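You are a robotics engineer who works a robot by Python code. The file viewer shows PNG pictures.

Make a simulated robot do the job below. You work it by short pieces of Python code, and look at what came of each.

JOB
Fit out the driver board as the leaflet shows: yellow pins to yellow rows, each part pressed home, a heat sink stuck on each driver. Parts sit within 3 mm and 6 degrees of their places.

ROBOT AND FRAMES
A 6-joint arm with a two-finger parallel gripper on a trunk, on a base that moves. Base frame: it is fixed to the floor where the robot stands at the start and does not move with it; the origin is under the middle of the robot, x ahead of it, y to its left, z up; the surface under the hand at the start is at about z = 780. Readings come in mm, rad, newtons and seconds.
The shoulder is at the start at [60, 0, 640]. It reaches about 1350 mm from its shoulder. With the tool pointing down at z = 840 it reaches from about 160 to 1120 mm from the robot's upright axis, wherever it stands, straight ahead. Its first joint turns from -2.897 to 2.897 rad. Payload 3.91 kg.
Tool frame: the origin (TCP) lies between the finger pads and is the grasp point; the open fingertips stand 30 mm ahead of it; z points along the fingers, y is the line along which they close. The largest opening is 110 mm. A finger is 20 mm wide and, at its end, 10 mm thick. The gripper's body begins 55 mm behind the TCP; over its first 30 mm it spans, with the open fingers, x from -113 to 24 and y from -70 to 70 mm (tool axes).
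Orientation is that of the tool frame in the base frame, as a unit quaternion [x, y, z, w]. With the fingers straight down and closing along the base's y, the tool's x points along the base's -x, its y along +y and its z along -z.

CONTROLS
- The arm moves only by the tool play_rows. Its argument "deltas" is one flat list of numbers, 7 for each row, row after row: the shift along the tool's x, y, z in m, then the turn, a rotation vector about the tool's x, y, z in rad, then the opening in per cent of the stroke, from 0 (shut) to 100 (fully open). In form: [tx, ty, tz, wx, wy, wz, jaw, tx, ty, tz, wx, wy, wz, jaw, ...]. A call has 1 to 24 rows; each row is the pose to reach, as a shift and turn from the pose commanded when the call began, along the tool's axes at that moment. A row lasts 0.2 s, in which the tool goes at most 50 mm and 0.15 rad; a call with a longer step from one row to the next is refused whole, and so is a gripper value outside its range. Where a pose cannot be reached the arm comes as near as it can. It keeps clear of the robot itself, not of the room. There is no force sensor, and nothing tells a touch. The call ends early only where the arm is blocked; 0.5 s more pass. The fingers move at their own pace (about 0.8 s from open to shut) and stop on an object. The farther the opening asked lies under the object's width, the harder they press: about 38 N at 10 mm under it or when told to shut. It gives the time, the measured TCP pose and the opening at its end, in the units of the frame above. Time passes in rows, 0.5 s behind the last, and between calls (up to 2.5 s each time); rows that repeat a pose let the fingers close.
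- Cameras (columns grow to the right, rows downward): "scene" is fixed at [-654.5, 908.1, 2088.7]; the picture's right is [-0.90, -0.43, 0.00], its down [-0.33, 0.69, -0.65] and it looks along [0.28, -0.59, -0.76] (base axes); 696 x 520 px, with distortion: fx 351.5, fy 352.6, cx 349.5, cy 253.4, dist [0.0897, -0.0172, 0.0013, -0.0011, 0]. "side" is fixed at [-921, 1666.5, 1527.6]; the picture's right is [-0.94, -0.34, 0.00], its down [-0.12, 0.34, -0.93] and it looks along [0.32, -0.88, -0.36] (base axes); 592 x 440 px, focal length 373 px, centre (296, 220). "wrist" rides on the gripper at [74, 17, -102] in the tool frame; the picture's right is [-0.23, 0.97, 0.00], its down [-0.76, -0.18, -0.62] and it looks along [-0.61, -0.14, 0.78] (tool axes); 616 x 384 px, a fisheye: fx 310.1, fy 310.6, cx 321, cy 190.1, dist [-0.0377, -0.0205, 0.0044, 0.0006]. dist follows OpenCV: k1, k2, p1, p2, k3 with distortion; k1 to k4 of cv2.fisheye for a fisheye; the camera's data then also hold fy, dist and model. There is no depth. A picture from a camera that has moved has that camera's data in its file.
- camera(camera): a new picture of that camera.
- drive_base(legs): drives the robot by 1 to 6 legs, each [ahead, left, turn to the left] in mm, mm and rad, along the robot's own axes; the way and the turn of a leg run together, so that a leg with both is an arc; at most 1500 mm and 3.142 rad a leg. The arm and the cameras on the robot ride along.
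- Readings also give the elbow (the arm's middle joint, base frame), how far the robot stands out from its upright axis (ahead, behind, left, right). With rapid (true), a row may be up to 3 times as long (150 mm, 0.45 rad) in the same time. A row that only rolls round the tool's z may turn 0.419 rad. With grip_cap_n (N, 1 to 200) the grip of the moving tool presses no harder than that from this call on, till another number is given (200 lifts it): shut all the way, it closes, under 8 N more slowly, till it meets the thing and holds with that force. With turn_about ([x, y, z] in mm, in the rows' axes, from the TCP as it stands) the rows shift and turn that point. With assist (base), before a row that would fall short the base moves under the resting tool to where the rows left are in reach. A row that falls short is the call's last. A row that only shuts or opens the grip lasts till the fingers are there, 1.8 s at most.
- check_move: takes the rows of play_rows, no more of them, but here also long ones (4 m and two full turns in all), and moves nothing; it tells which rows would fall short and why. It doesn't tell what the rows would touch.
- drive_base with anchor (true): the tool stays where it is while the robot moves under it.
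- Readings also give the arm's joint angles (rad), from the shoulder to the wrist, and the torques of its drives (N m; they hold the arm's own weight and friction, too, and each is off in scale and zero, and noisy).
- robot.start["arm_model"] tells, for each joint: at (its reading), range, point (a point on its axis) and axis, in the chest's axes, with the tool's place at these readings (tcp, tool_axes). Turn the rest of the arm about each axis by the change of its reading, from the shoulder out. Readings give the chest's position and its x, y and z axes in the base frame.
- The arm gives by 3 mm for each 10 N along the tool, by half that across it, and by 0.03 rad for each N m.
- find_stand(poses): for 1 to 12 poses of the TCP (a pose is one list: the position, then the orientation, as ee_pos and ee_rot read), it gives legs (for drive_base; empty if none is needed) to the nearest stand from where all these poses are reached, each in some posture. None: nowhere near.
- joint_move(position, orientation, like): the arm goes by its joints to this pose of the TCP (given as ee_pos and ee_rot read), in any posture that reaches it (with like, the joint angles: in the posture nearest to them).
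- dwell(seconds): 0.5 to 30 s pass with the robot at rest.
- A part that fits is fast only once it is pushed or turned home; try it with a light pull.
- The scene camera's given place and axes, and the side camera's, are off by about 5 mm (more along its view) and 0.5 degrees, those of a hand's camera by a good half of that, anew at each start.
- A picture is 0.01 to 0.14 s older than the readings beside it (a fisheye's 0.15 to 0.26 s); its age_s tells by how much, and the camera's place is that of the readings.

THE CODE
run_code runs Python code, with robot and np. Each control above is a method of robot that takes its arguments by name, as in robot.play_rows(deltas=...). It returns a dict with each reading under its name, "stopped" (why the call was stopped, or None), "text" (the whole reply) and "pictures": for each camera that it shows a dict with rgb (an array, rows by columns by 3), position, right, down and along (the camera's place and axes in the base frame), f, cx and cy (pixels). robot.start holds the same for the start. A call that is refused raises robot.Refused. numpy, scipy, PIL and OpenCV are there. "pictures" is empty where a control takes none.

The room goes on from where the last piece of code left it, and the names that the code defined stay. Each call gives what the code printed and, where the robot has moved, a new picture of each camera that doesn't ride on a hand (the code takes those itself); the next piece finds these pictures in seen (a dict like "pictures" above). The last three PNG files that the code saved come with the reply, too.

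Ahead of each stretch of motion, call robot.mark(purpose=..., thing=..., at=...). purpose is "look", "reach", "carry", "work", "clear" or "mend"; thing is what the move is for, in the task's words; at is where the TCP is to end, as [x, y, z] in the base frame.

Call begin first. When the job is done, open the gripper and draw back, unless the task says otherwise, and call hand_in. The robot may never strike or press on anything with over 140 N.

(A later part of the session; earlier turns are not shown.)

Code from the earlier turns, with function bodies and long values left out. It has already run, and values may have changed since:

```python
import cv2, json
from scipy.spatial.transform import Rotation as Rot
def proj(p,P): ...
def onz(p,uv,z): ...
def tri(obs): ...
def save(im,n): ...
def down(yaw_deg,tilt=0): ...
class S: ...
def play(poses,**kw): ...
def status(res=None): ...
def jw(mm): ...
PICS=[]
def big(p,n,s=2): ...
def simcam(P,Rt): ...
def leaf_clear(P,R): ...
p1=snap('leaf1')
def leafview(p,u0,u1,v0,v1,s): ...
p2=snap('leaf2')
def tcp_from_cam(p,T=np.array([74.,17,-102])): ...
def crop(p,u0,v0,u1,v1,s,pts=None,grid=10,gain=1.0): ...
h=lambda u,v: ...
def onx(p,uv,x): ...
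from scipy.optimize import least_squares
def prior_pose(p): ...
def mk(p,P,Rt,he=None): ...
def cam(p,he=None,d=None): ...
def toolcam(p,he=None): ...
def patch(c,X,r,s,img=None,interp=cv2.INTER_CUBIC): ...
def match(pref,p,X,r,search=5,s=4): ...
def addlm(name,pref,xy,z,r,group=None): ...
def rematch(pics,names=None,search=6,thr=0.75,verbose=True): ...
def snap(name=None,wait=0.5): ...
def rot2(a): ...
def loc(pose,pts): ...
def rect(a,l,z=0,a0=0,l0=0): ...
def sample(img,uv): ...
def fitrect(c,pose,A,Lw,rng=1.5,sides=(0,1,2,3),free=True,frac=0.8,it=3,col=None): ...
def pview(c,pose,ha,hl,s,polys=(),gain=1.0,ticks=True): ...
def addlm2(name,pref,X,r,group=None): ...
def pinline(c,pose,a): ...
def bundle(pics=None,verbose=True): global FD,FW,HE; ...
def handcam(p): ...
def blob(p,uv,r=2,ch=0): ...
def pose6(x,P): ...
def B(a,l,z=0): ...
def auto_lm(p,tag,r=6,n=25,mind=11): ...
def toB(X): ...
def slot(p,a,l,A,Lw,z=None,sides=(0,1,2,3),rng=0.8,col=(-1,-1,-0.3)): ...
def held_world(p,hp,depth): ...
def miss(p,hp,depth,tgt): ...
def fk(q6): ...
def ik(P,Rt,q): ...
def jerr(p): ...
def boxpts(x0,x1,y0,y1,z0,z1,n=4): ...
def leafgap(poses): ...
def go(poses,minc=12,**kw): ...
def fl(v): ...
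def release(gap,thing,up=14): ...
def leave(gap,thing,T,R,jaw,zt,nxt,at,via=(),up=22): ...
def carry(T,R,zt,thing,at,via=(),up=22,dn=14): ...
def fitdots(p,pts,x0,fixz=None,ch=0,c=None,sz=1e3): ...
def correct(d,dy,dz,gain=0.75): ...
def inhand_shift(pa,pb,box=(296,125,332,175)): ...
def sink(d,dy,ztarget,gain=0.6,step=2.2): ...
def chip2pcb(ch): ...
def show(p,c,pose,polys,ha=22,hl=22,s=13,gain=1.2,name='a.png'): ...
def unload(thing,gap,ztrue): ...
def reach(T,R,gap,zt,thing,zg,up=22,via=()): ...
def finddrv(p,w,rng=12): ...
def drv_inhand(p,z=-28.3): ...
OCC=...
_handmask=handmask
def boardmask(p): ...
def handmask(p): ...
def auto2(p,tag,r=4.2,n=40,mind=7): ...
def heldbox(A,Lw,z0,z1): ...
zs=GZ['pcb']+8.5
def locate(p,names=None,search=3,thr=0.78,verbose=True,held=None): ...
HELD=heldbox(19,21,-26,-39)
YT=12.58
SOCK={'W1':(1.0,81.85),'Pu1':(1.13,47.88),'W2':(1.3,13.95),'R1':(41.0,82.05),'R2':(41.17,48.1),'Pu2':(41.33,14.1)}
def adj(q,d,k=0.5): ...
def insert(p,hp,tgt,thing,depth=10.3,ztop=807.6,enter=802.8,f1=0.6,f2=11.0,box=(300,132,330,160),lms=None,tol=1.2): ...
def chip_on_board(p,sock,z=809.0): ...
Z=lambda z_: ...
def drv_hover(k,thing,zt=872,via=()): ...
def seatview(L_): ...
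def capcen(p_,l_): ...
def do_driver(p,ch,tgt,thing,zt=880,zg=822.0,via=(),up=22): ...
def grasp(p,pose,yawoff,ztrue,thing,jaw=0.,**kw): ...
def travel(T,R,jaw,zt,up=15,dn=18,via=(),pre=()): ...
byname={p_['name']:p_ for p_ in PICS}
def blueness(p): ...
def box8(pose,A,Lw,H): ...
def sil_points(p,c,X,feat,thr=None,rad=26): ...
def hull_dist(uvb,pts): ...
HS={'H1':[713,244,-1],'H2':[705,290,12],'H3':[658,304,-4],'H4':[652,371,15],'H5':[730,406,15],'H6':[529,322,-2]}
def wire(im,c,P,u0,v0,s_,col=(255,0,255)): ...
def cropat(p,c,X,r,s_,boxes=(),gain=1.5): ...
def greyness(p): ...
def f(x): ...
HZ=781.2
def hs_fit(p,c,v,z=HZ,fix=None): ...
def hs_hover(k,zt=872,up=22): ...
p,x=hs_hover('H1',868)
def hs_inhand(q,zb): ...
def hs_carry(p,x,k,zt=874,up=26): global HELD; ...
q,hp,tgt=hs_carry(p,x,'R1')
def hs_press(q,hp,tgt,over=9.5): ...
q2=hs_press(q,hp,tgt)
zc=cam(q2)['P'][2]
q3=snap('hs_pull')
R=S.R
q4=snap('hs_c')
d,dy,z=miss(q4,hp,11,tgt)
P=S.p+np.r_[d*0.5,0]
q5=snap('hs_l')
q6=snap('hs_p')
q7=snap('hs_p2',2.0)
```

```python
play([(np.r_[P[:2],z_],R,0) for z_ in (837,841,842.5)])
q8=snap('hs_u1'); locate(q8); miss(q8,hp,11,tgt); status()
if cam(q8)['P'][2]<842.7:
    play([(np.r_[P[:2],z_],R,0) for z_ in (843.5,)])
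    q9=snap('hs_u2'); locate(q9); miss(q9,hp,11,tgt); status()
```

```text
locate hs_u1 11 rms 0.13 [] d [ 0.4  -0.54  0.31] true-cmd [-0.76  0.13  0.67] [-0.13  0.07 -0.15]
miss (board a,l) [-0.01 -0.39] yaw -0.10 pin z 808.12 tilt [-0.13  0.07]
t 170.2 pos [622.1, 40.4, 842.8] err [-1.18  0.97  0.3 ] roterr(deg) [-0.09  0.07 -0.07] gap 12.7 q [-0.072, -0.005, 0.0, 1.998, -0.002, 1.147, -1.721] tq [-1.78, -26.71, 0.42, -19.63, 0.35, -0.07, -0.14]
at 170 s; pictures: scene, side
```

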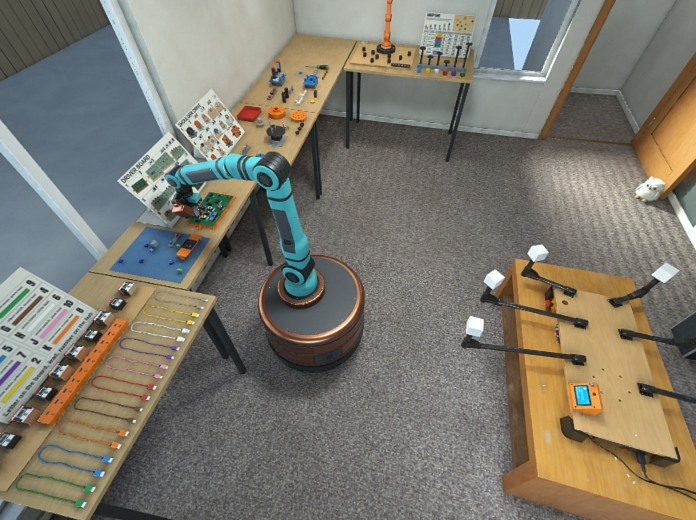

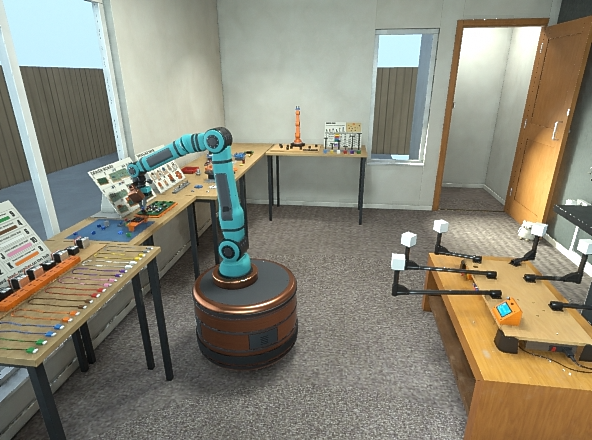

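```python
ims=[]
for p_ in (q,q2,q3,q4,q7,q8):
    pose=(*B(SOCK['R1'][0],SOCK['R1'][1]-5)[:2],zs,YT)
    ims.append(pview(cam(p_),pose,14,6.5,19,[loc(pose,rect(19.2,1.6,0,0,-1.35))],gain=1.7))
save(np.hstack(ims),'a.png')
save(np.hstack([leafview(p2,22,78,103,143,14),leafview(p2,108,135,103,143,14)]),'b.png')
save(np.hstack([leafview(p2,218,256,120,160,16),leafview(p1,55,92,148,178,21.34)[:640]]),'c.png')
```

```text
at 170 s; pictures: a.png, b.png, c.png
```

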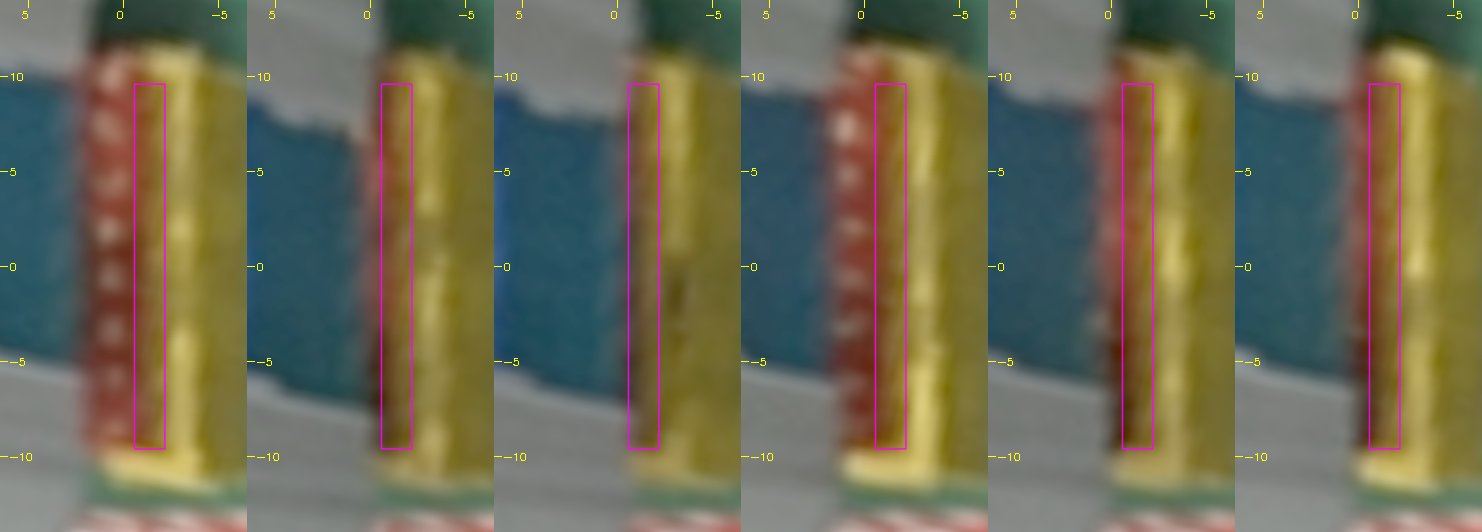

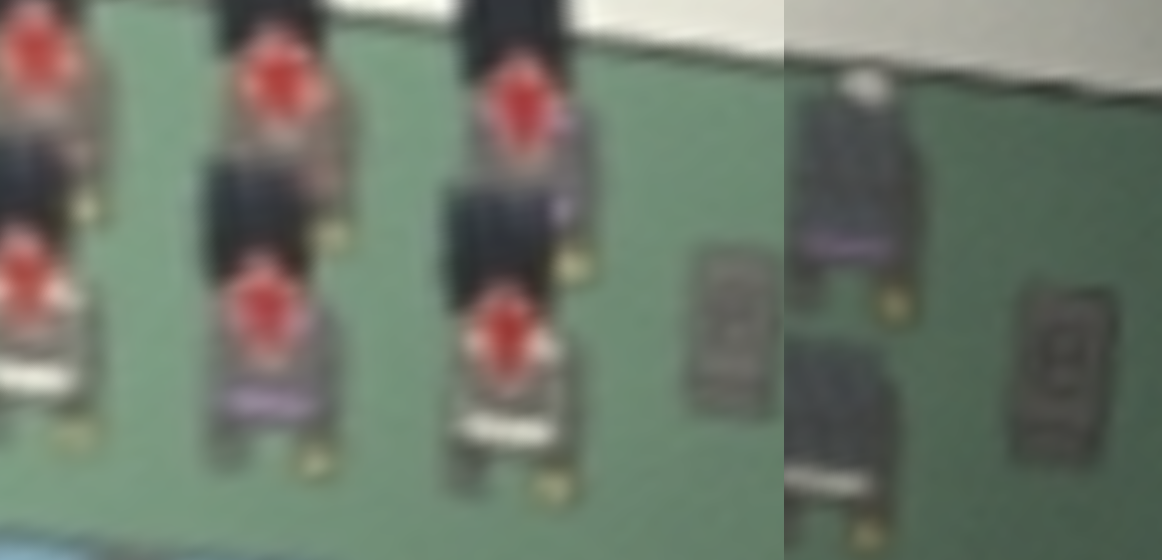

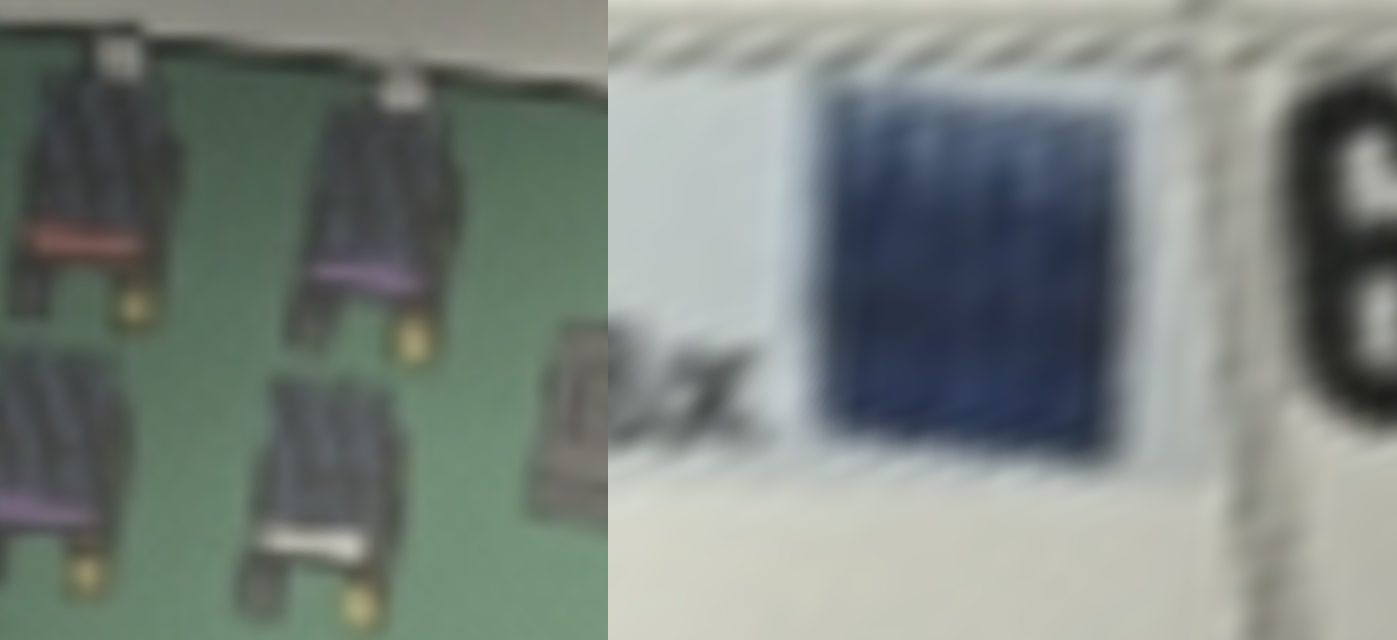

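```python
robot.mark(purpose='work',thing='heat sink',at=fl(np.r_[P[:2],842.3]))
play([(np.r_[P[:2],z_],R,0) for z_ in (840,836.5,834,834,837.5,840)]+[(np.r_[P[:2],840],R,jw(19)),(np.r_[P[:2],842.5],R,jw(19))])
q10=snap('hs_rel'); locate(q10); status()
def hs_board(p_,k,ztop=819.0):
    pose=(*B(*SOCK[k])[:2],ztop,YT); return pview(cam(p_),pose,13,15,16,[loc(pose,rect(14,14))],gain=1.7)
save(np.hstack([hs_board(p_,'R1') for p_ in (q7,q8,q10)]),'a.png')
```

```text
locate hs_rel 9 rms 0.10 [] d [ 0.02 -1.03  0.28] true-cmd [-0.81  0.33  0.16] [-0.04  0.21 -0.14]
t 173.1 pos [622.4, 40.1, 841.3] err [-0.88  0.67 -1.2 ] roterr(deg) [-0.02  0.16 -0.07] gap 18.8 q [-0.072, -0.003, 0.0, 1.998, -0.002, 1.147, -1.721] tq [-1.41, -26.42, 0.52, -19.73, 0.33, -0.07, -0.14]
at 173 s; pictures: scene, side, a.png
```

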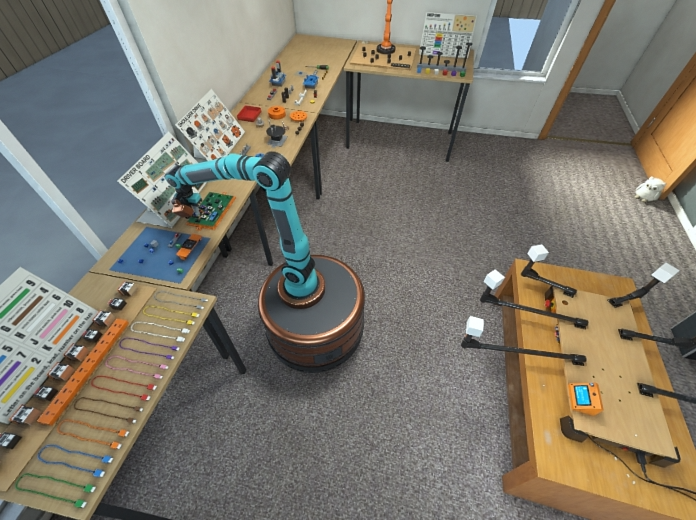

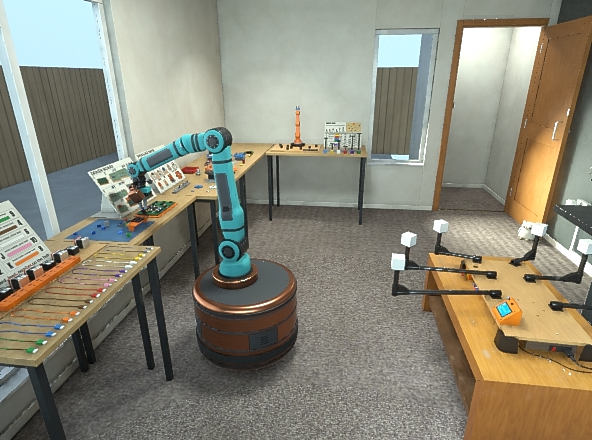

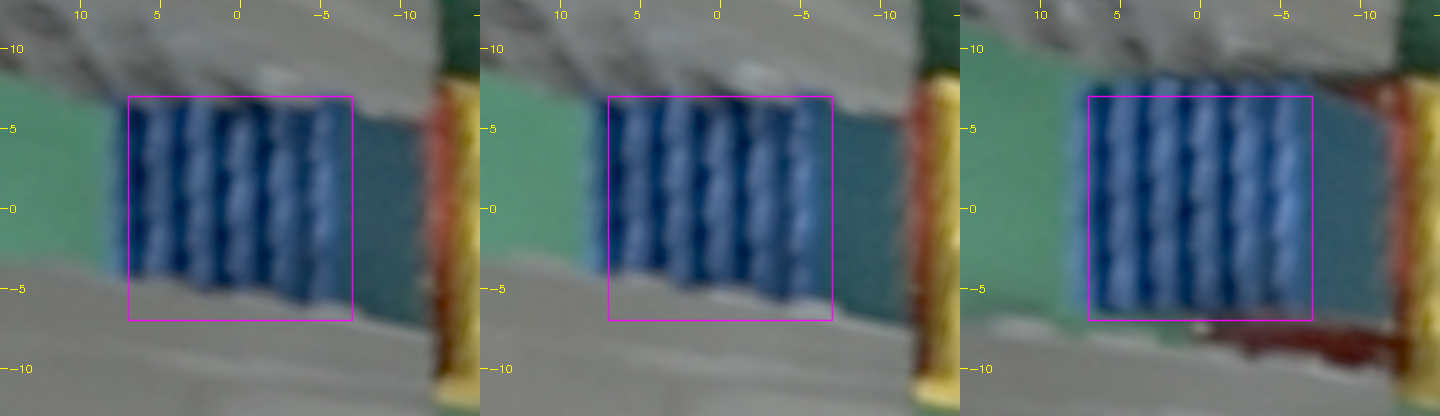

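```python
print(toB(cam(q10)['P']),SOCK['R1'])
P0=S.p.copy(); av=np.r_[rot2(YT)[:,0],0]
robot.mark(purpose='work',thing='heat sink',at=fl(P0-av*3.1))
play([(P0-av*k,R,jw(19)) for k in (1.5,2.4,3.1)])
q11=snap('hs_nudge'); locate(q11); status(); print(toB(cam(q11)['P']))
play([(P0-av*k,R,jw(19)) for k in (1.5,0)])
q12=snap('hs_back'); locate(q12); print(toB(cam(q12)['P']))
save(np.hstack([hs_board(p_,'R1') for p_ in (q10,q11,q12)]),'a.png')
```

```text
[ 41.08  82.91 842.66] (41.0, 82.05)
locate hs_nudge 6 rms 0.10 [] d [-0.31 -1.    0.1 ] true-cmd [-0.3   0.32  0.27] [-0.07  0.15 -0.14]
t 174.6 pos [619.8, 38.9, 842.0] err [-0.45  0.15 -0.5 ] roterr(deg) [-0.02  0.16 -0.07] gap 18.8 q [-0.07, -0.007, 0.0, 2.004, -0.002, 1.147, -1.723] tq [-1.63, -25.94, 0.57, -20.11, 0.36, -0.14, -0.16]
[ 38.46  82.78 842.77]
locate hs_back 12 rms 0.09 [] d [-0.14  0.29  0.31] true-cmd [-0.5   0.47 -0.37] [-0.06  0.15 -0.14]
[ 41.41  82.98 842.13]
at 176 s; pictures: scene, side, a.png
```

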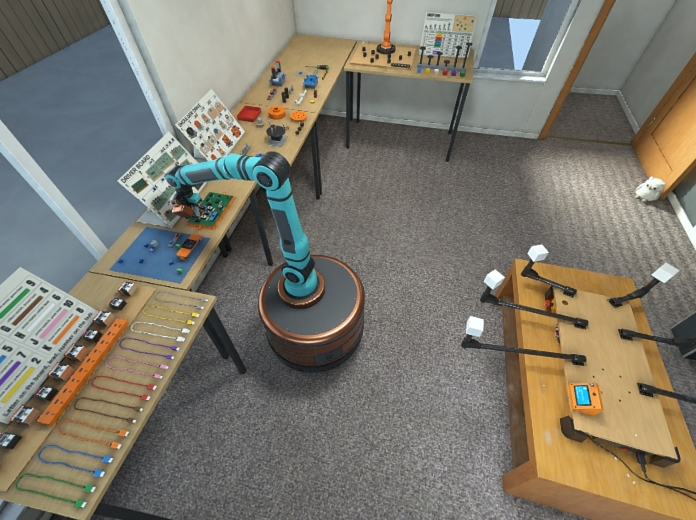

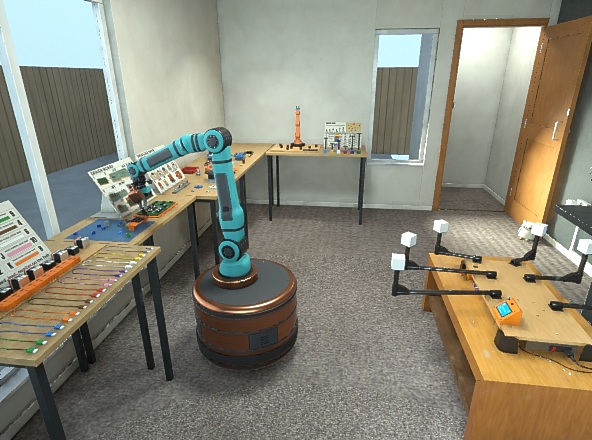

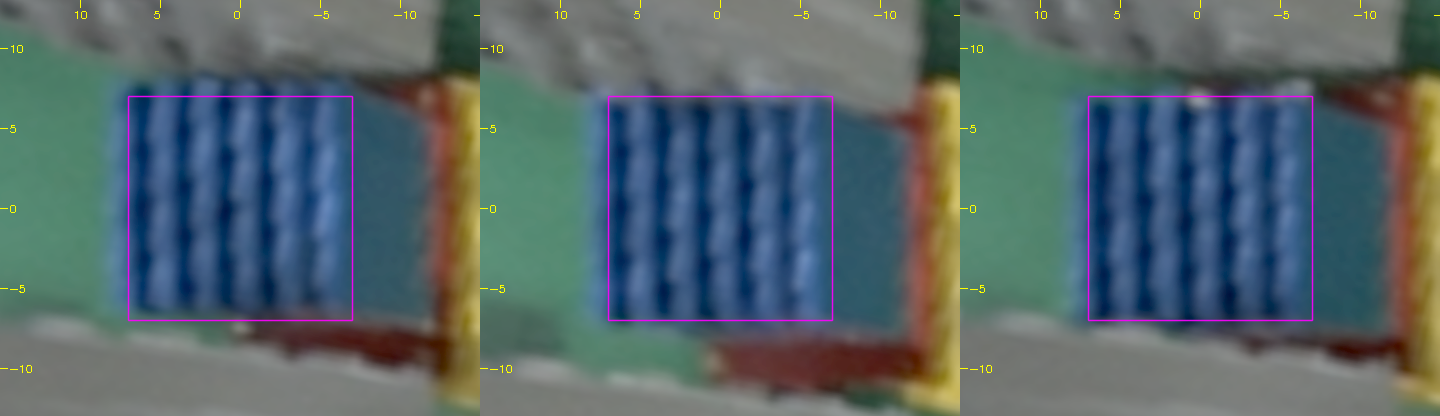

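```python
later=[p_ for p_ in PICS if (p_.get('name') or '') in ('purple driver_s','red driver_s','hs_R1_s','red driver_c','purple driver_p','red driver_p')]
for k in ('W2','W1','Pu1','Pu2','R2'):
    ob=[]
    for p_ in later:
        c=cam(p_); X=B(*SOCK[k],808.7); uv=proj(c,loc((*X,YT),rect(13,13)))
        if (uv[:,1]<3).any() or (_handmask(p_)[uv[:,1].astype(int).clip(0,383),uv[:,0].astype(int).clip(0,615)]>0).any(): continue
        if np.linalg.norm(c['P'][:2]-X[:2])<15: continue
        ps,dm,e=fitrect(c,(*X,YT),9.8,10.0,rng=1.2,col=(-1,-1,-1),it=4)
        if e<0.07 and abs(dm[0]-9.9)<0.6 and abs(dm[1]-10.2)<1.2:
            b=toB(ps[:2]); Cb=toB(c['position']); sa=np.sign(b[0]-Cb[0]); sl=np.sign(b[1]-Cb[1])
            top=[b[0]+sa*(dm[0]-9.7)/2,b[1]+sl*(dm[1]-9.7)/2]; ob.append((c,proj(c,B(*top,808.7))[0],np.round(np.array(top)-SOCK[k],2),round(ps[3]-YT,1)))
    print(k,[(o[2].tolist(),float(o[3])) for o in ob])
    if len(ob)>2:
        X,e=tri([o[:2] for o in ob]); print('   ->',toB(X)-[*SOCK[k],0],np.abs(e).max())
```

```text
W2 [([-0.57, -0.17], 0.6), ([-0.45, -0.38], 0.4), ([-0.44, -0.29], -0.1), ([-0.51, -0.15], 0.3), ([-0.51, -0.13], 0.4)]
   -> [ -0.55  -0.04 808.23] 0.2
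W1 [([0.35, -0.08], -0.1), ([0.33, -0.11], 0.3), ([0.34, -0.15], 0.3), ([0.38, -0.2], 1.3)]
   -> [  0.29   0.06 808.33] 0.1
Pu1 [([0.41, 0.07], 0.6), ([0.33, 0.09], 0.2), ([0.28, 0.8], -1.3), ([0.3, 0.08], -1.5), ([0.27, 0.05], 1.3), ([0.32, 0.83], 0.7)]
   -> [  0.08   0.83 807.3 ] 0.8
Pu2 [([0.18, -0.01], -1.3), ([0.15, 0.1], -0.5)]
R2 [([0.16, -0.0], -1.8), ([0.19, -0.06], -0.2), ([0.16, -0.11], 1.2)]
   -> [  0.66   0.91 804.98] 0.1
at 176 s; pictures: none, as the robot has not moved
```

```python
Z=lambda z_,k=0:np.r_[P0[:2]+av[:2]*k,z_]
robot.mark(purpose='work',thing='heat sink',at=fl(Z(850)))
play([(Z(849),R,jw(19)),(Z(855),R,jw(19)),(Z(855),R,0),(Z(852),R,0),(Z(848.5),R,0)])
q13=snap('hs_t1'); locate(q13); status(); print(cam(q13)['P'])
play([(Z(z_),R,0) for z_ in (844.5,840.5,836.5)])
q14=snap('hs_t2',1.5); locate(q14); status(); print(cam(q14)['P'])
play([(Z(844),R,0),(Z(851),R,0),(Z(854.5),R,0),(Z(854.5),R,jw(19)),(Z(849),R,jw(19)),(Z(843.5),R,jw(19))])
q15=snap('hs_t3'); locate(q15); print(toB(cam(q15)['P']))
save(np.hstack([hs_board(p_,'R1') for p_ in (q12,q14,q15)]),'a.png')
```

```text
locate hs_t1 11 rms 0.06 [] d [ 0.13 -1.2   0.67] true-cmd [0.27 0.39 3.16] [-0.16  0.13 -0.14]
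t 178.1 pos [623.9, 40.4, 851.2] err [0.62 0.97 2.7 ] roterr(deg) [-0.09  0.07 -0.07] gap 0.0 q [-0.072, -0.007, 0.0, 1.986, -0.002, 1.162, -1.721] tq [-1.78, -22.76, 0.72, -17.04, 0.4, 0.1, -0.12]
[623.54  39.82 851.66]
locate hs_t2 6 rms 0.08 [] d [-0.61 -0.54  0.32] true-cmd [ 0.02  0.11 14.75] [ 0.12 -0.38 -0.21]
t 180.5 pos [623.6, 40.2, 850.8] err [ 0.32  0.77 14.3 ] roterr(deg) [ 0.13 -0.39 -0.16] gap 0.0 q [-0.068, -0.007, 0.0, 1.988, 0.003, 1.152, -1.724] tq [-0.13, -4.91, 0.97, -0.05, -0.17, -0.16, -0.16]
[623.29  39.53 851.25]
locate hs_t3 13 rms 0.09 [] d [0.49 0.15 0.22] true-cmd [-1.13  0.15  0.6 ] [ 0.12  0.05 -0.15]
[ 40.72  82.8  844.1 ]
at 183 s; pictures: scene, side, a.png
```

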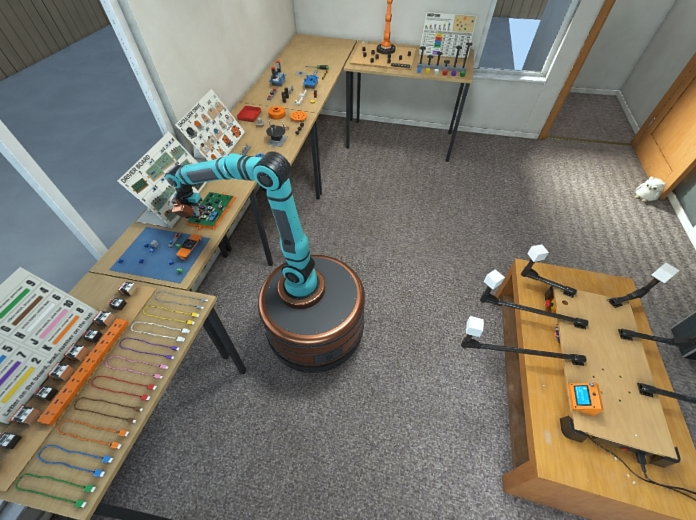

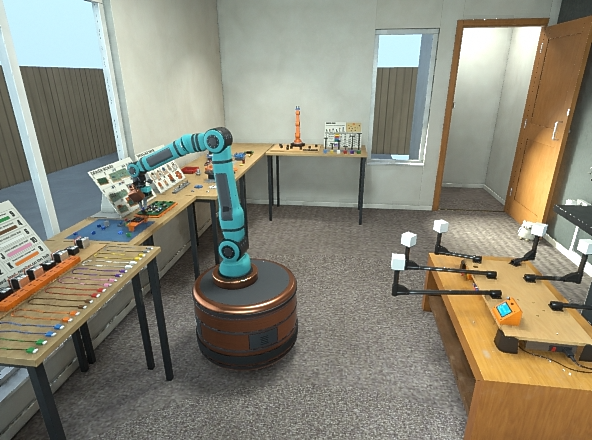

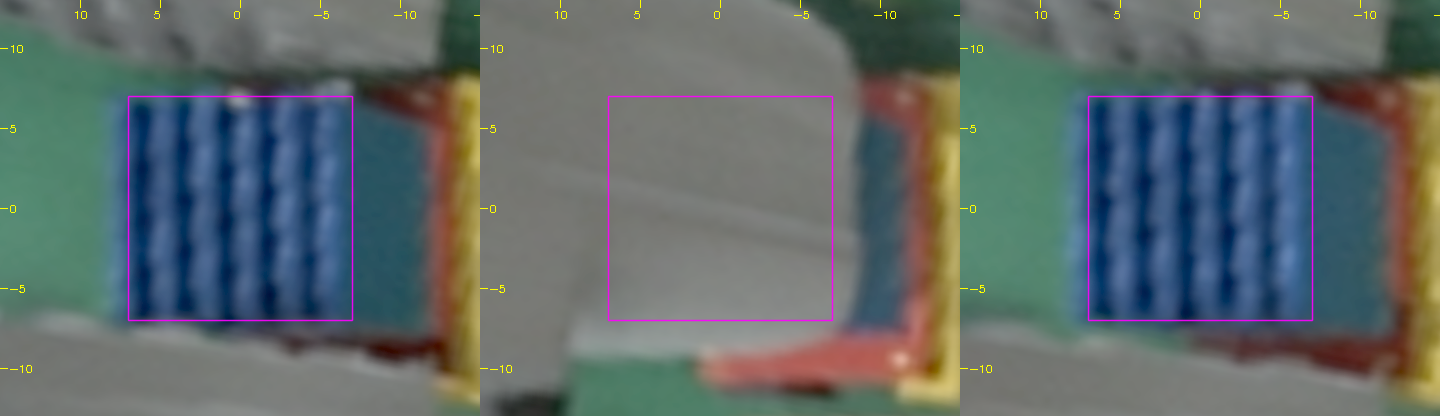

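```python
play([(Z(843.5,k),R,jw(19)) for k in (1.5,2.4,3.0)])
q16=snap('hs_nudge2'); locate(q16); status(); print(toB(cam(q16)['P']))
save(np.hstack([hs_board(p_,'R1',820.1) for p_ in (q15,q16)]),'a.png')
```

```text
locate hs_nudge2 13 rms 0.11 [] d [1.48 0.1  0.74] true-cmd [-0.55 -0.67  0.35] [ 0.09  0.   -0.21]
t 184.7 pos [623.6, 38.7, 844.0] err [-2.6  -1.38  0.5 ] roterr(deg) [ 0.07  0.09 -0.16] gap 19.0 q [-0.068, 0.0, 0.0, 1.993, 0.002, 1.147, -1.724] tq [-1.83, -27.0, 0.42, -19.83, 0.35, -0.23, -0.17]
[ 44.11  81.89 843.85]
at 185 s; pictures: scene, side, a.png
```

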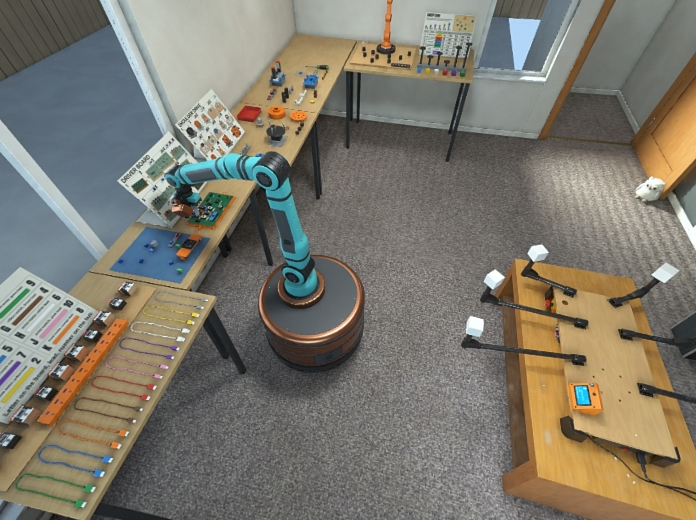

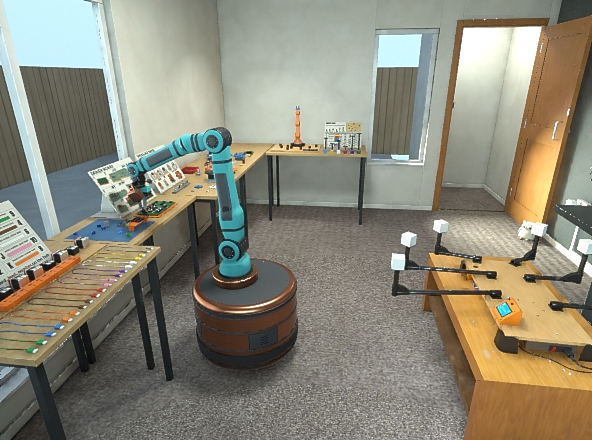

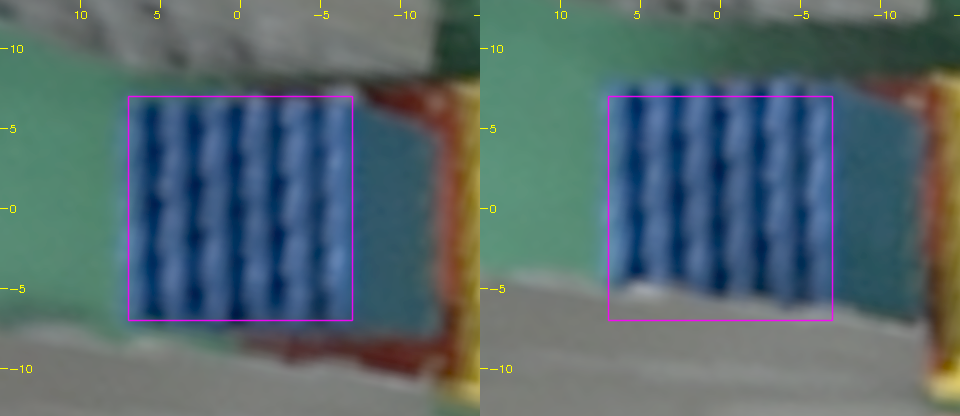

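```python
robot.mark(purpose='work',thing='heat sink',at=fl(Z(842.3)))
play([(Z(843,1.5),R,jw(19)),(Z(842.3,0),R,jw(19)),(Z(842.3,0),R,jw(19)),(Z(842.3,0),R,0)]+[(Z(z_),R,0) for z_ in (840,836.5,834)])
q17=snap('hs_R1_f'); locate(q17); status(); print(toB(cam(q17)['P']))
def hs_release(zc):
    P=S.p.copy(); R=S.R
    robot.mark(purpose='clear',thing='heat sink',at=fl(np.r_[P[:2],zc+22]))
    play([(np.r_[P[:2],zc-5],R,0),(np.r_[P[:2],zc-2.4],R,0),(np.r_[P[:2],zc-2.4],R,jw(22))])
print(hs_inhand(q17,-33.3))
save(hs_board(q17,'R1',820.1),'b.png')
```

```text
locate hs_R1_f 9 rms 0.12 [] d [-0.07 -0.86  0.17] true-cmd [-0.87 -0.6   9.11] [ 0.14 -0.14 -0.13]
t 187.0 pos [622.9, 39.5, 842.8] err [-0.38  0.07  8.8 ] roterr(deg) [ 0.18 -0.14 -0.16] gap 12.6 q [-0.066, -0.002, 0.0, 1.998, 0.003, 1.143, -1.728] tq [-0.9, -11.82, 0.54, -8.43, 0.11, -0.45, -0.16]
[ 40.81  82.02 843.11]
heat sink edges: far top 5.90 near bottom -9.10
(np.float64(-1.5986714104777064), 0.0, -22.299999999999997, 0.0)
at 187 s; pictures: scene, side, b.png
```

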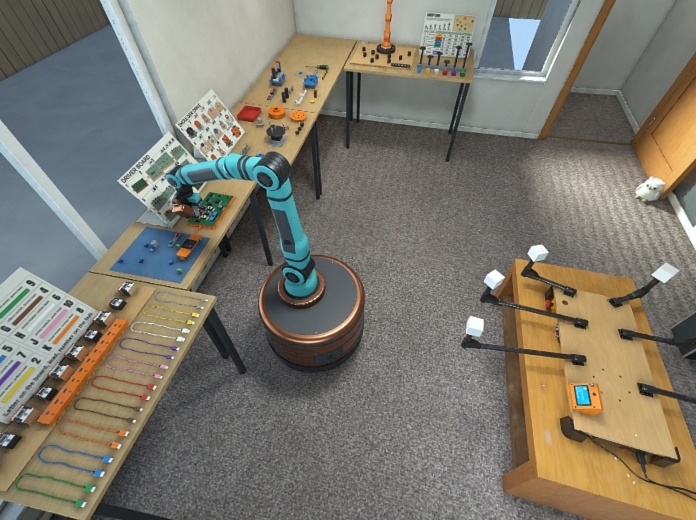

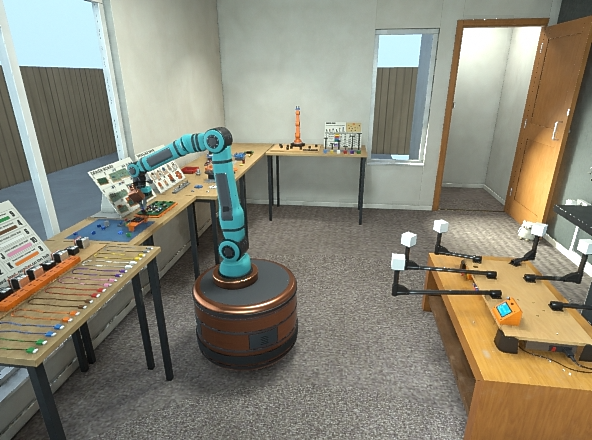

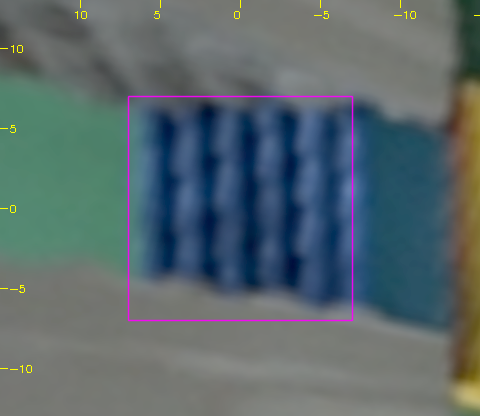

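```python
OCC['df0'][4]=26
def hs_fit(p,c,v,z=781.8,fix=None):
    pts=sil_points(p,c,[v[0],v[1],z+6],blueness(p),rad=34)
    f=lambda x:hull_dist(proj(c,box8((x[0],x[1],z,x[2]),14,14.0,11.6)),pts)
    s=least_squares(f,v,loss='soft_l1',f_scale=0.5); return s.x,float(np.median(np.abs(s.fun)))
_hs_inhand=hs_inhand
def hs_inhand(q,zb):
    zt=zb+12.85; hc=handcam(q); a=np.arange(0,14,0.05); P=np.stack([np.c_[a,np.full_like(a,l_),np.full_like(a,zt)] for l_ in np.linspace(-4,3,8)])
    pr=sample(blueness(q),proj(hc,P.reshape(-1,3)).reshape(8,-1,2)).mean(0)
    th=(np.median(pr[a<4])+np.median(pr[-40:]))/2; far=a[np.where(pr>th)[0].max()]
    print('far top edge %.2f'%far); return (far-6.85,0.0,zt,0.0)
def hs_press(q,hp,tgt,over=8.0):
    d,dy,z=miss(q,hp,11.8,tgt); zc=820.1-hp[2]
    robot.mark(purpose='work',thing='heat sink',at=fl(np.r_[S.p[:2]+d,zc]))
    R=Rot.from_euler('z',dy*0.6,degrees=True).as_matrix()@S.R; P=S.p+np.r_[adj(q,d,0.35),0]
    zz=[P[2]-1.5,zc+1.2,zc-1.5,zc-5,zc-over]
    play([(np.r_[P[:2],z_],R,S.jaw) for z_ in zz])
    q2=snap(q['name'][:-1]+'p'); locate(q2); miss(q2,hp,11.8,tgt); print('slip px',inhand_shift(q,q2,(303,136,328,160)),'TCP z %.2f'%cam(q2)['P'][2]); status()
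    return q2
hs_release(843.1)
p,x=hs_hover('H2',874,up=26)
```

```text
t 190.9 pos [706.2, 292.3, 837.0] err [0.08 1.42 1.  ] roterr(deg) [-0.25  0.05  0.01] gap 22.1 q [-0.424, 0.232, 0.0, 1.721, -0.003, 1.185, -1.367] tq [-1.75, -41.71, 0.44, -20.34, 0.38, -0.16, -0.18]
H2 [705.4  290.91  12.79] moved [-0.72  0.03  0.14] 0.12672353755036458
at 191 s; pictures: scene, side, a.png
```

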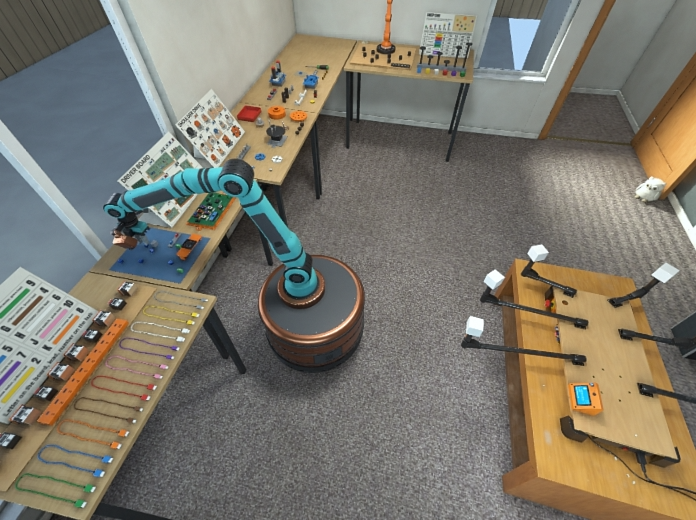

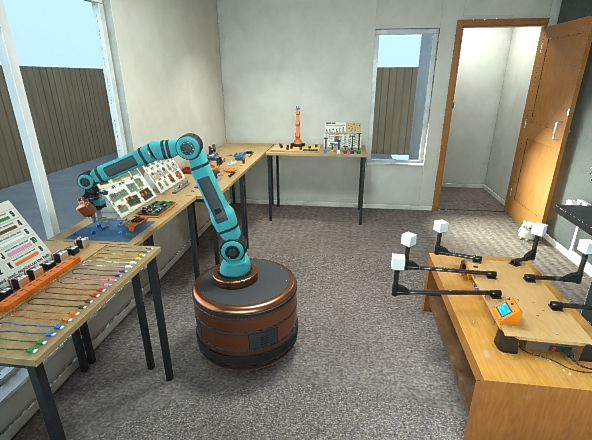

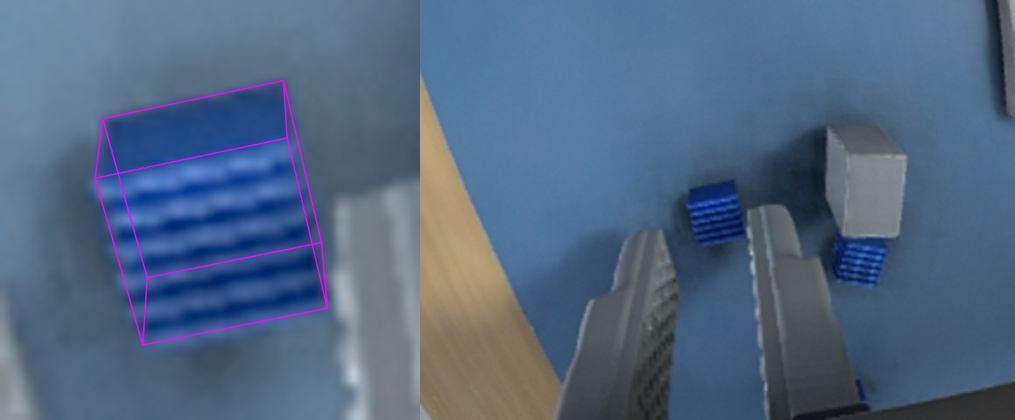

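```python
def hs_carry(p,x,k,zt=878,up=26):
    global HELD
    HELD=heldbox(18,15,-21,-36)
    grasp(p,[x[0],x[1],0,x[2]],90,816.5,'heat sink'); assert 11.5<S.last['finger_gap']<15
    zb=HZ-0.5*(816.3+S.last['ee_pos'][2])
    tgt=(*SOCK[k],YT+90); T=B(tgt[0],tgt[1],847.0)+[0.3,0,0]
    carry(T,down(YT+90),zt,'heat sink',np.r_[T[:2],842.4],up=up,dn=19)
    q=snap('hs_'+k+'_s'); status(); locate(q); hp=hs_inhand(q,zb); miss(q,hp,11.8,tgt)
    save(np.hstack([cropat(q,handcam(q),[0,0,-30],36,6,[box8((hp[0],0,hp[2]-11.8,0),14,14,11.8)]),cv2.resize(q['rgb'][0:240,150:490],(612,432),interpolation=cv2.INTER_CUBIC)]),'a.png')
    return q,hp,tgt
q,hp,tgt=hs_carry(p,x,'R2',up=44)
```

```text
t 192.8 pos [707.0, 290.2, 814.7] err [ 1.79  0.24 -1.1 ] roterr(deg) [-0.27  0.21 -0.13] gap 12.8 q [-0.426, 0.241, 0.0, 1.749, -0.003, 1.15, -1.365] tq [-1.73, -42.0, 0.71, -19.99, 0.4, -0.22, -0.21]
t 196.6 pos [628.6, 5.2, 847.3] err [-1.68 -0.57  0.3 ] roterr(deg) [-0.27  0.21  0.08] gap 12.8 q [-0.01, 0.0, 0.0, 1.984, -0.003, 1.155, -1.782] tq [-1.37, -26.81, 0.83, -20.12, 0.38, -0.08, -0.23]
locate hs_R2_s 20 rms 0.18 [('a34', [-0.1, -0.6])] d [ 0.07 -0.72  1.  ] true-cmd [-1.73 -0.64  1.12] [-0.24  0.09  0.08]
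far top edge 13.95
miss (board a,l) [ 1.66 -6.65] yaw -0.08 pin z 814.84 tilt [-0.24  0.09]
at 197 s; pictures: scene, side, a.png
```

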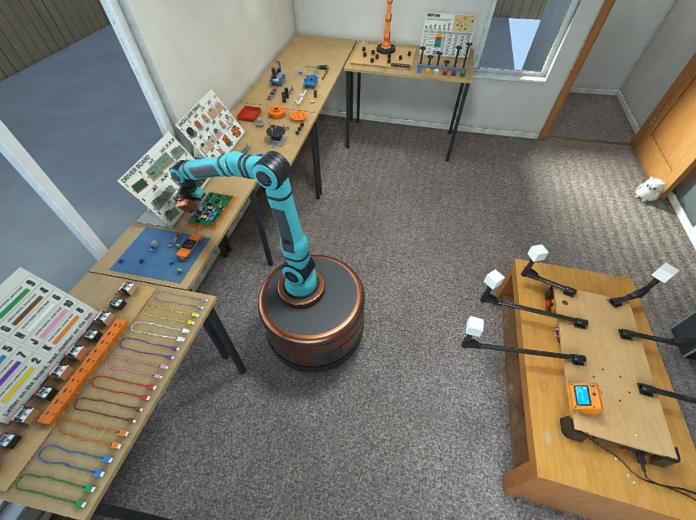

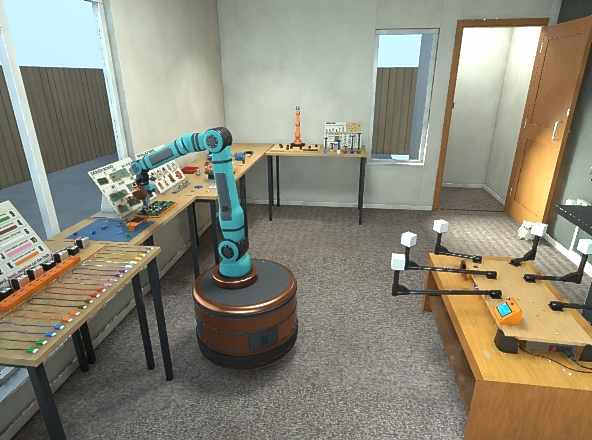

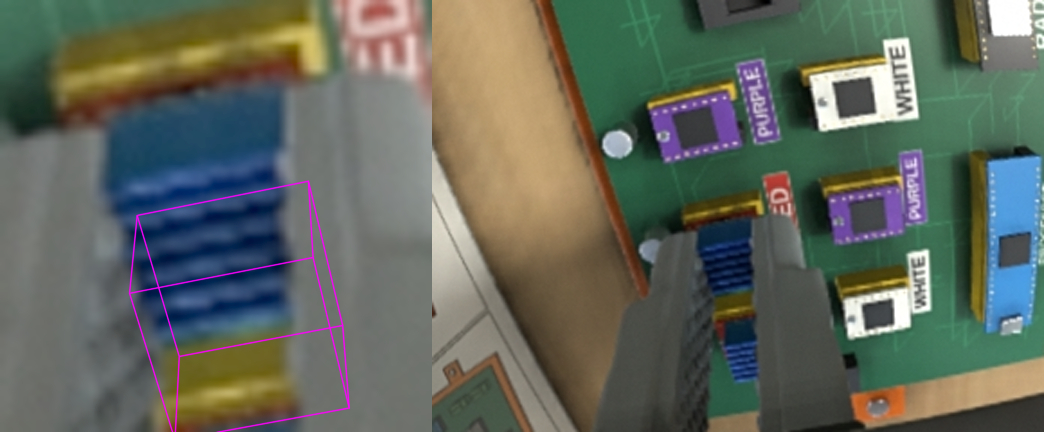

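```python
def hs_inhand(q,zb):
    zt=zb+12.85; hc=handcam(q); a=np.arange(-4,14,0.05); P=np.stack([np.c_[a,np.full_like(a,l_),np.full_like(a,zt)] for l_ in np.linspace(-4,3,8)])
    I=sample(q['rgb'].astype(np.float32),proj(hc,P.reshape(-1,3)).reshape(8,-1,2)).mean(0)
    pr=(I[:,2]-I[:,1]); inn=np.percentile(pr[a<3.5],50); k=np.where((pr<0.25*inn)&(a>3.5))[0].min(); far=a[k]
    print('far top edge %.2f'%far); return (far-HS_K,0.0,zt,0.0)
HS_K=7.0
print(hs_inhand(byname.get('hs_R1_s') or [p_ for p_ in PICS if p_['name']=='hs_R1_s'][0],-35.05),hs_inhand(q17,-35.85))
zb=HZ-815.5; hp=hs_inhand(q,zb); print(hp)
assert abs(hp[0])<2.2
q2=hs_press(q,hp,tgt)
save(hs_board(q2,'R2',820.1),'a.png')
```

```text
far top edge 6.60
far top edge 6.45
(np.float64(-0.40000000000003766), 0.0, -22.199999999999996, 0.0) (np.float64(-0.5500000000000362), 0.0, -23.0, 0.0)
far top edge 5.00
(np.float64(-2.000000000000032), 0.0, -21.449999999999953, 0.0)
miss (board a,l) [1.6  2.45] yaw -0.08 pin z 814.88 tilt [-0.24  0.09]
locate hs_R2_p 14 rms 0.15 [] d [-0.21 -0.76 -1.12] true-cmd [-1.32 -0.04  9.37] [-0.25  0.1   0.04]
miss (board a,l) [ 0.02 -0.39] yaw 0.01 pin z 809.67 tilt [-0.25  0.1 ]
slip px [0.05 0.02 0.98] TCP z 842.92
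t 198.3 pos [630.3, 8.9, 844.7] err [-0.52  0.62 11.15] roterr(deg) [-0.27  0.22  0.13] gap 12.8 q [-0.016, 0.009, 0.0, 1.988, -0.005, 1.147, -1.775] tq [-1.79, -13.21, 0.59, -10.8, 0.39, -1.12, -0.14]
at 198 s; pictures: scene, side, a.png
```

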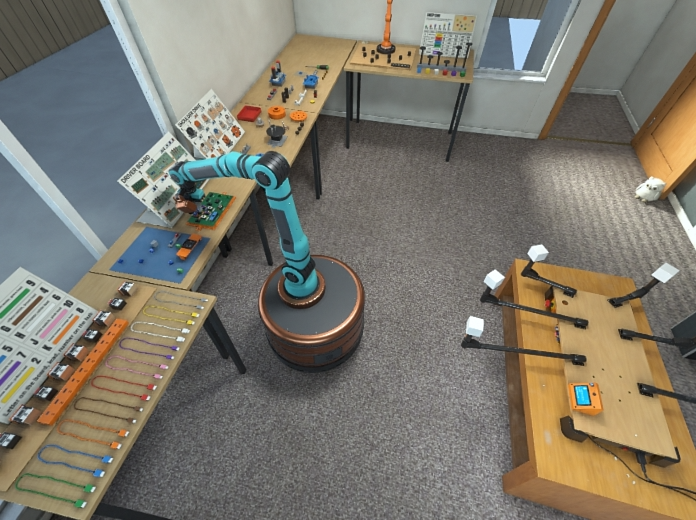

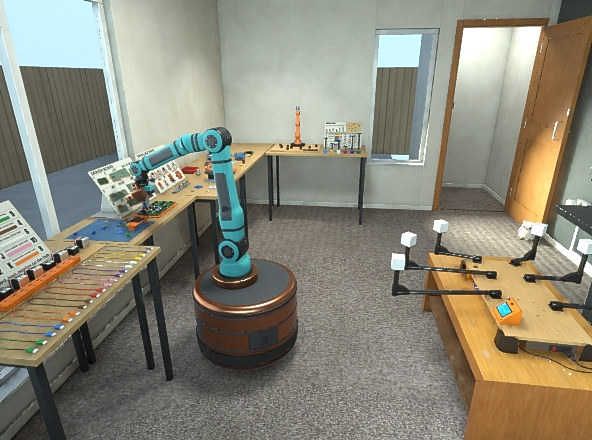

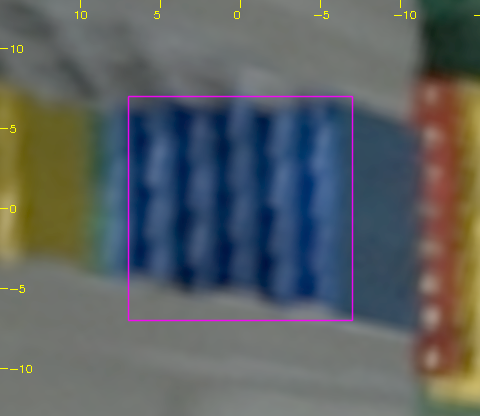

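```python
OCC['df1'][4]=26; HS_K=6.8
def hs_carry(p,x,k,zt=878,up=26):
    global HELD
    HELD=heldbox(18,15,-21,-36)
    grasp(p,[x[0],x[1],0,x[2]],90,816.5,'heat sink'); assert 11.5<S.last['finger_gap']<15
    tgt=(*SOCK[k],YT+90); T=B(tgt[0],tgt[1],847.0)+[0.3,0,0]
    carry(T,down(YT+90),zt,'heat sink',np.r_[T[:2],842.6],up=up,dn=19)
    q=snap('hs_'+k+'_s'); status(); locate(q); hp=hs_inhand(q,-35.45); miss(q,hp,11.8,tgt)
    save(np.hstack([cropat(q,handcam(q),[0,0,-30],36,6,[box8((hp[0],0,hp[2]-11.8,0),14,14,11.8)]),cv2.resize(q['rgb'][0:240,150:490],(612,432),interpolation=cv2.INTER_CUBIC)]),'a.png')
    return q,hp,tgt
def hs_hover(k,zt=876,up=26,dn=18):
    v=HS[k]; T=np.r_[v[:2],836]
    robot.mark(purpose='reach',thing='heat sink',at=fl(np.r_[v[:2],816.5]))
    go(travel(T,down(v[2]+90),jw(22),zt,up=up,dn=dn))
    p=snap(k+'_h'); status(); x,e=hs_fit(p,cam(p),v); print(k,x,'moved',x-v,e)
    bx=box8((x[0],x[1],781.8,x[2]),14,14,11.6)
    save(np.hstack([cropat(p,cam(p),bx.mean(0),30,7,[bx]),cv2.resize(p['rgb'][0:240,150:490],(595,420),interpolation=cv2.INTER_CUBIC)]),'a.png')
    return p,x
hs_release(842.9)
p,x=hs_hover('H3',876,dn=28)
```

```text
t 203.0 pos [662.2, 306.6, 837.5] err [0.97 1.12 1.5 ] roterr(deg) [-0.16  0.01  0.09] gap 21.8 q [-0.471, 0.175, 0.0, 1.794, -0.002, 1.171, -0.946] tq [-1.8, -37.86, 0.68, -20.31, 0.43, -0.18, -0.18]
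H3 [661.42 305.88  -7.95] moved [0.19 0.4  0.91] 0.4331874267297482
at 203 s; pictures: scene, side, a.png
```

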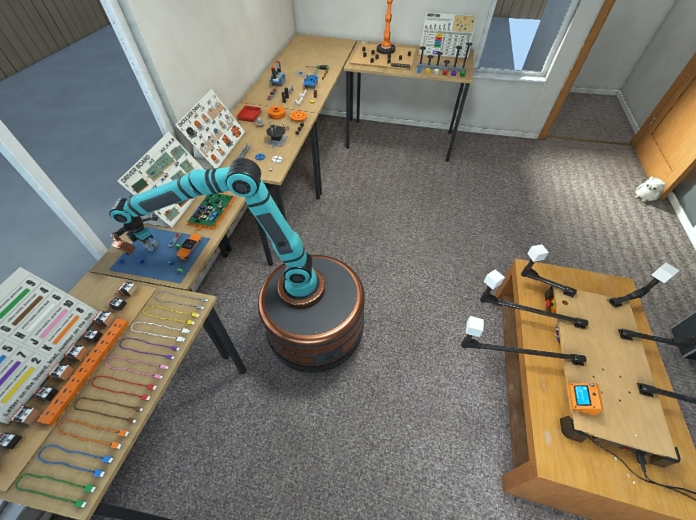

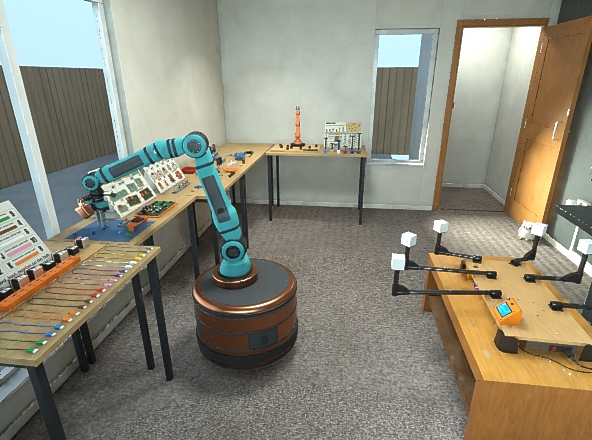

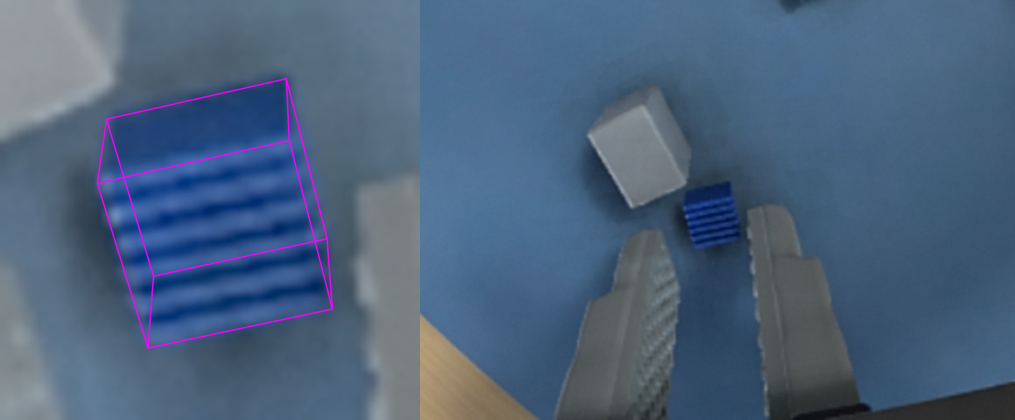

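```python
hc=handcam(p); cs=onz(hc,[(272.3,118.3),(303.5,105)],813.1-cam(p)['P'][2]); print('relay corners in hand',cs)
gap_=-cs[:,0].max()-10-1.0; print('gap after correction',gap_)
assert gap_>2.5
x[2]=-8.3; x[1]+=0.5
q,hp,tgt=hs_carry(p,x,'Pu2',up=46)
```

```text
relay corners in hand [[-19.49 -14.86 -24.13]
 [-22.29  -0.24 -24.13]]
gap after correction 8.493711134617506
t 204.6 pos [661.2, 304.8, 816.8] err [ 0.  -0.9  1. ] roterr(deg) [-0.22  0.26 -0.05] gap 12.9 q [-0.469, 0.187, 0.0, 1.82, -0.002, 1.136, -0.955] tq [-2.0, -38.73, 0.49, -19.86, 0.31, -0.26, -0.16]
t 208.5 pos [638.1, -28.8, 847.1] err [ 0.42 -1.38  0.1 ] roterr(deg) [0.14 0.18 0.01] gap 12.9 q [0.051, 0.016, 0.0, 1.965, 0.002, 1.159, -1.841] tq [-1.43, -28.2, 0.84, -20.13, 0.45, -0.07, -0.18]
locate hs_Pu2_s 46 rms 0.15 [('a27', [0.1, -0.6])] d [-0.58 -0.2   0.54] true-cmd [-0.41 -1.44  1.48] [ 0.18  0.16 -0.02]
far top edge 6.70
miss (board a,l) [0.48 1.36] yaw 0.02 pin z 814.08 tilt [0.18 0.16]
at 209 s; pictures: scene, side, a.png
```

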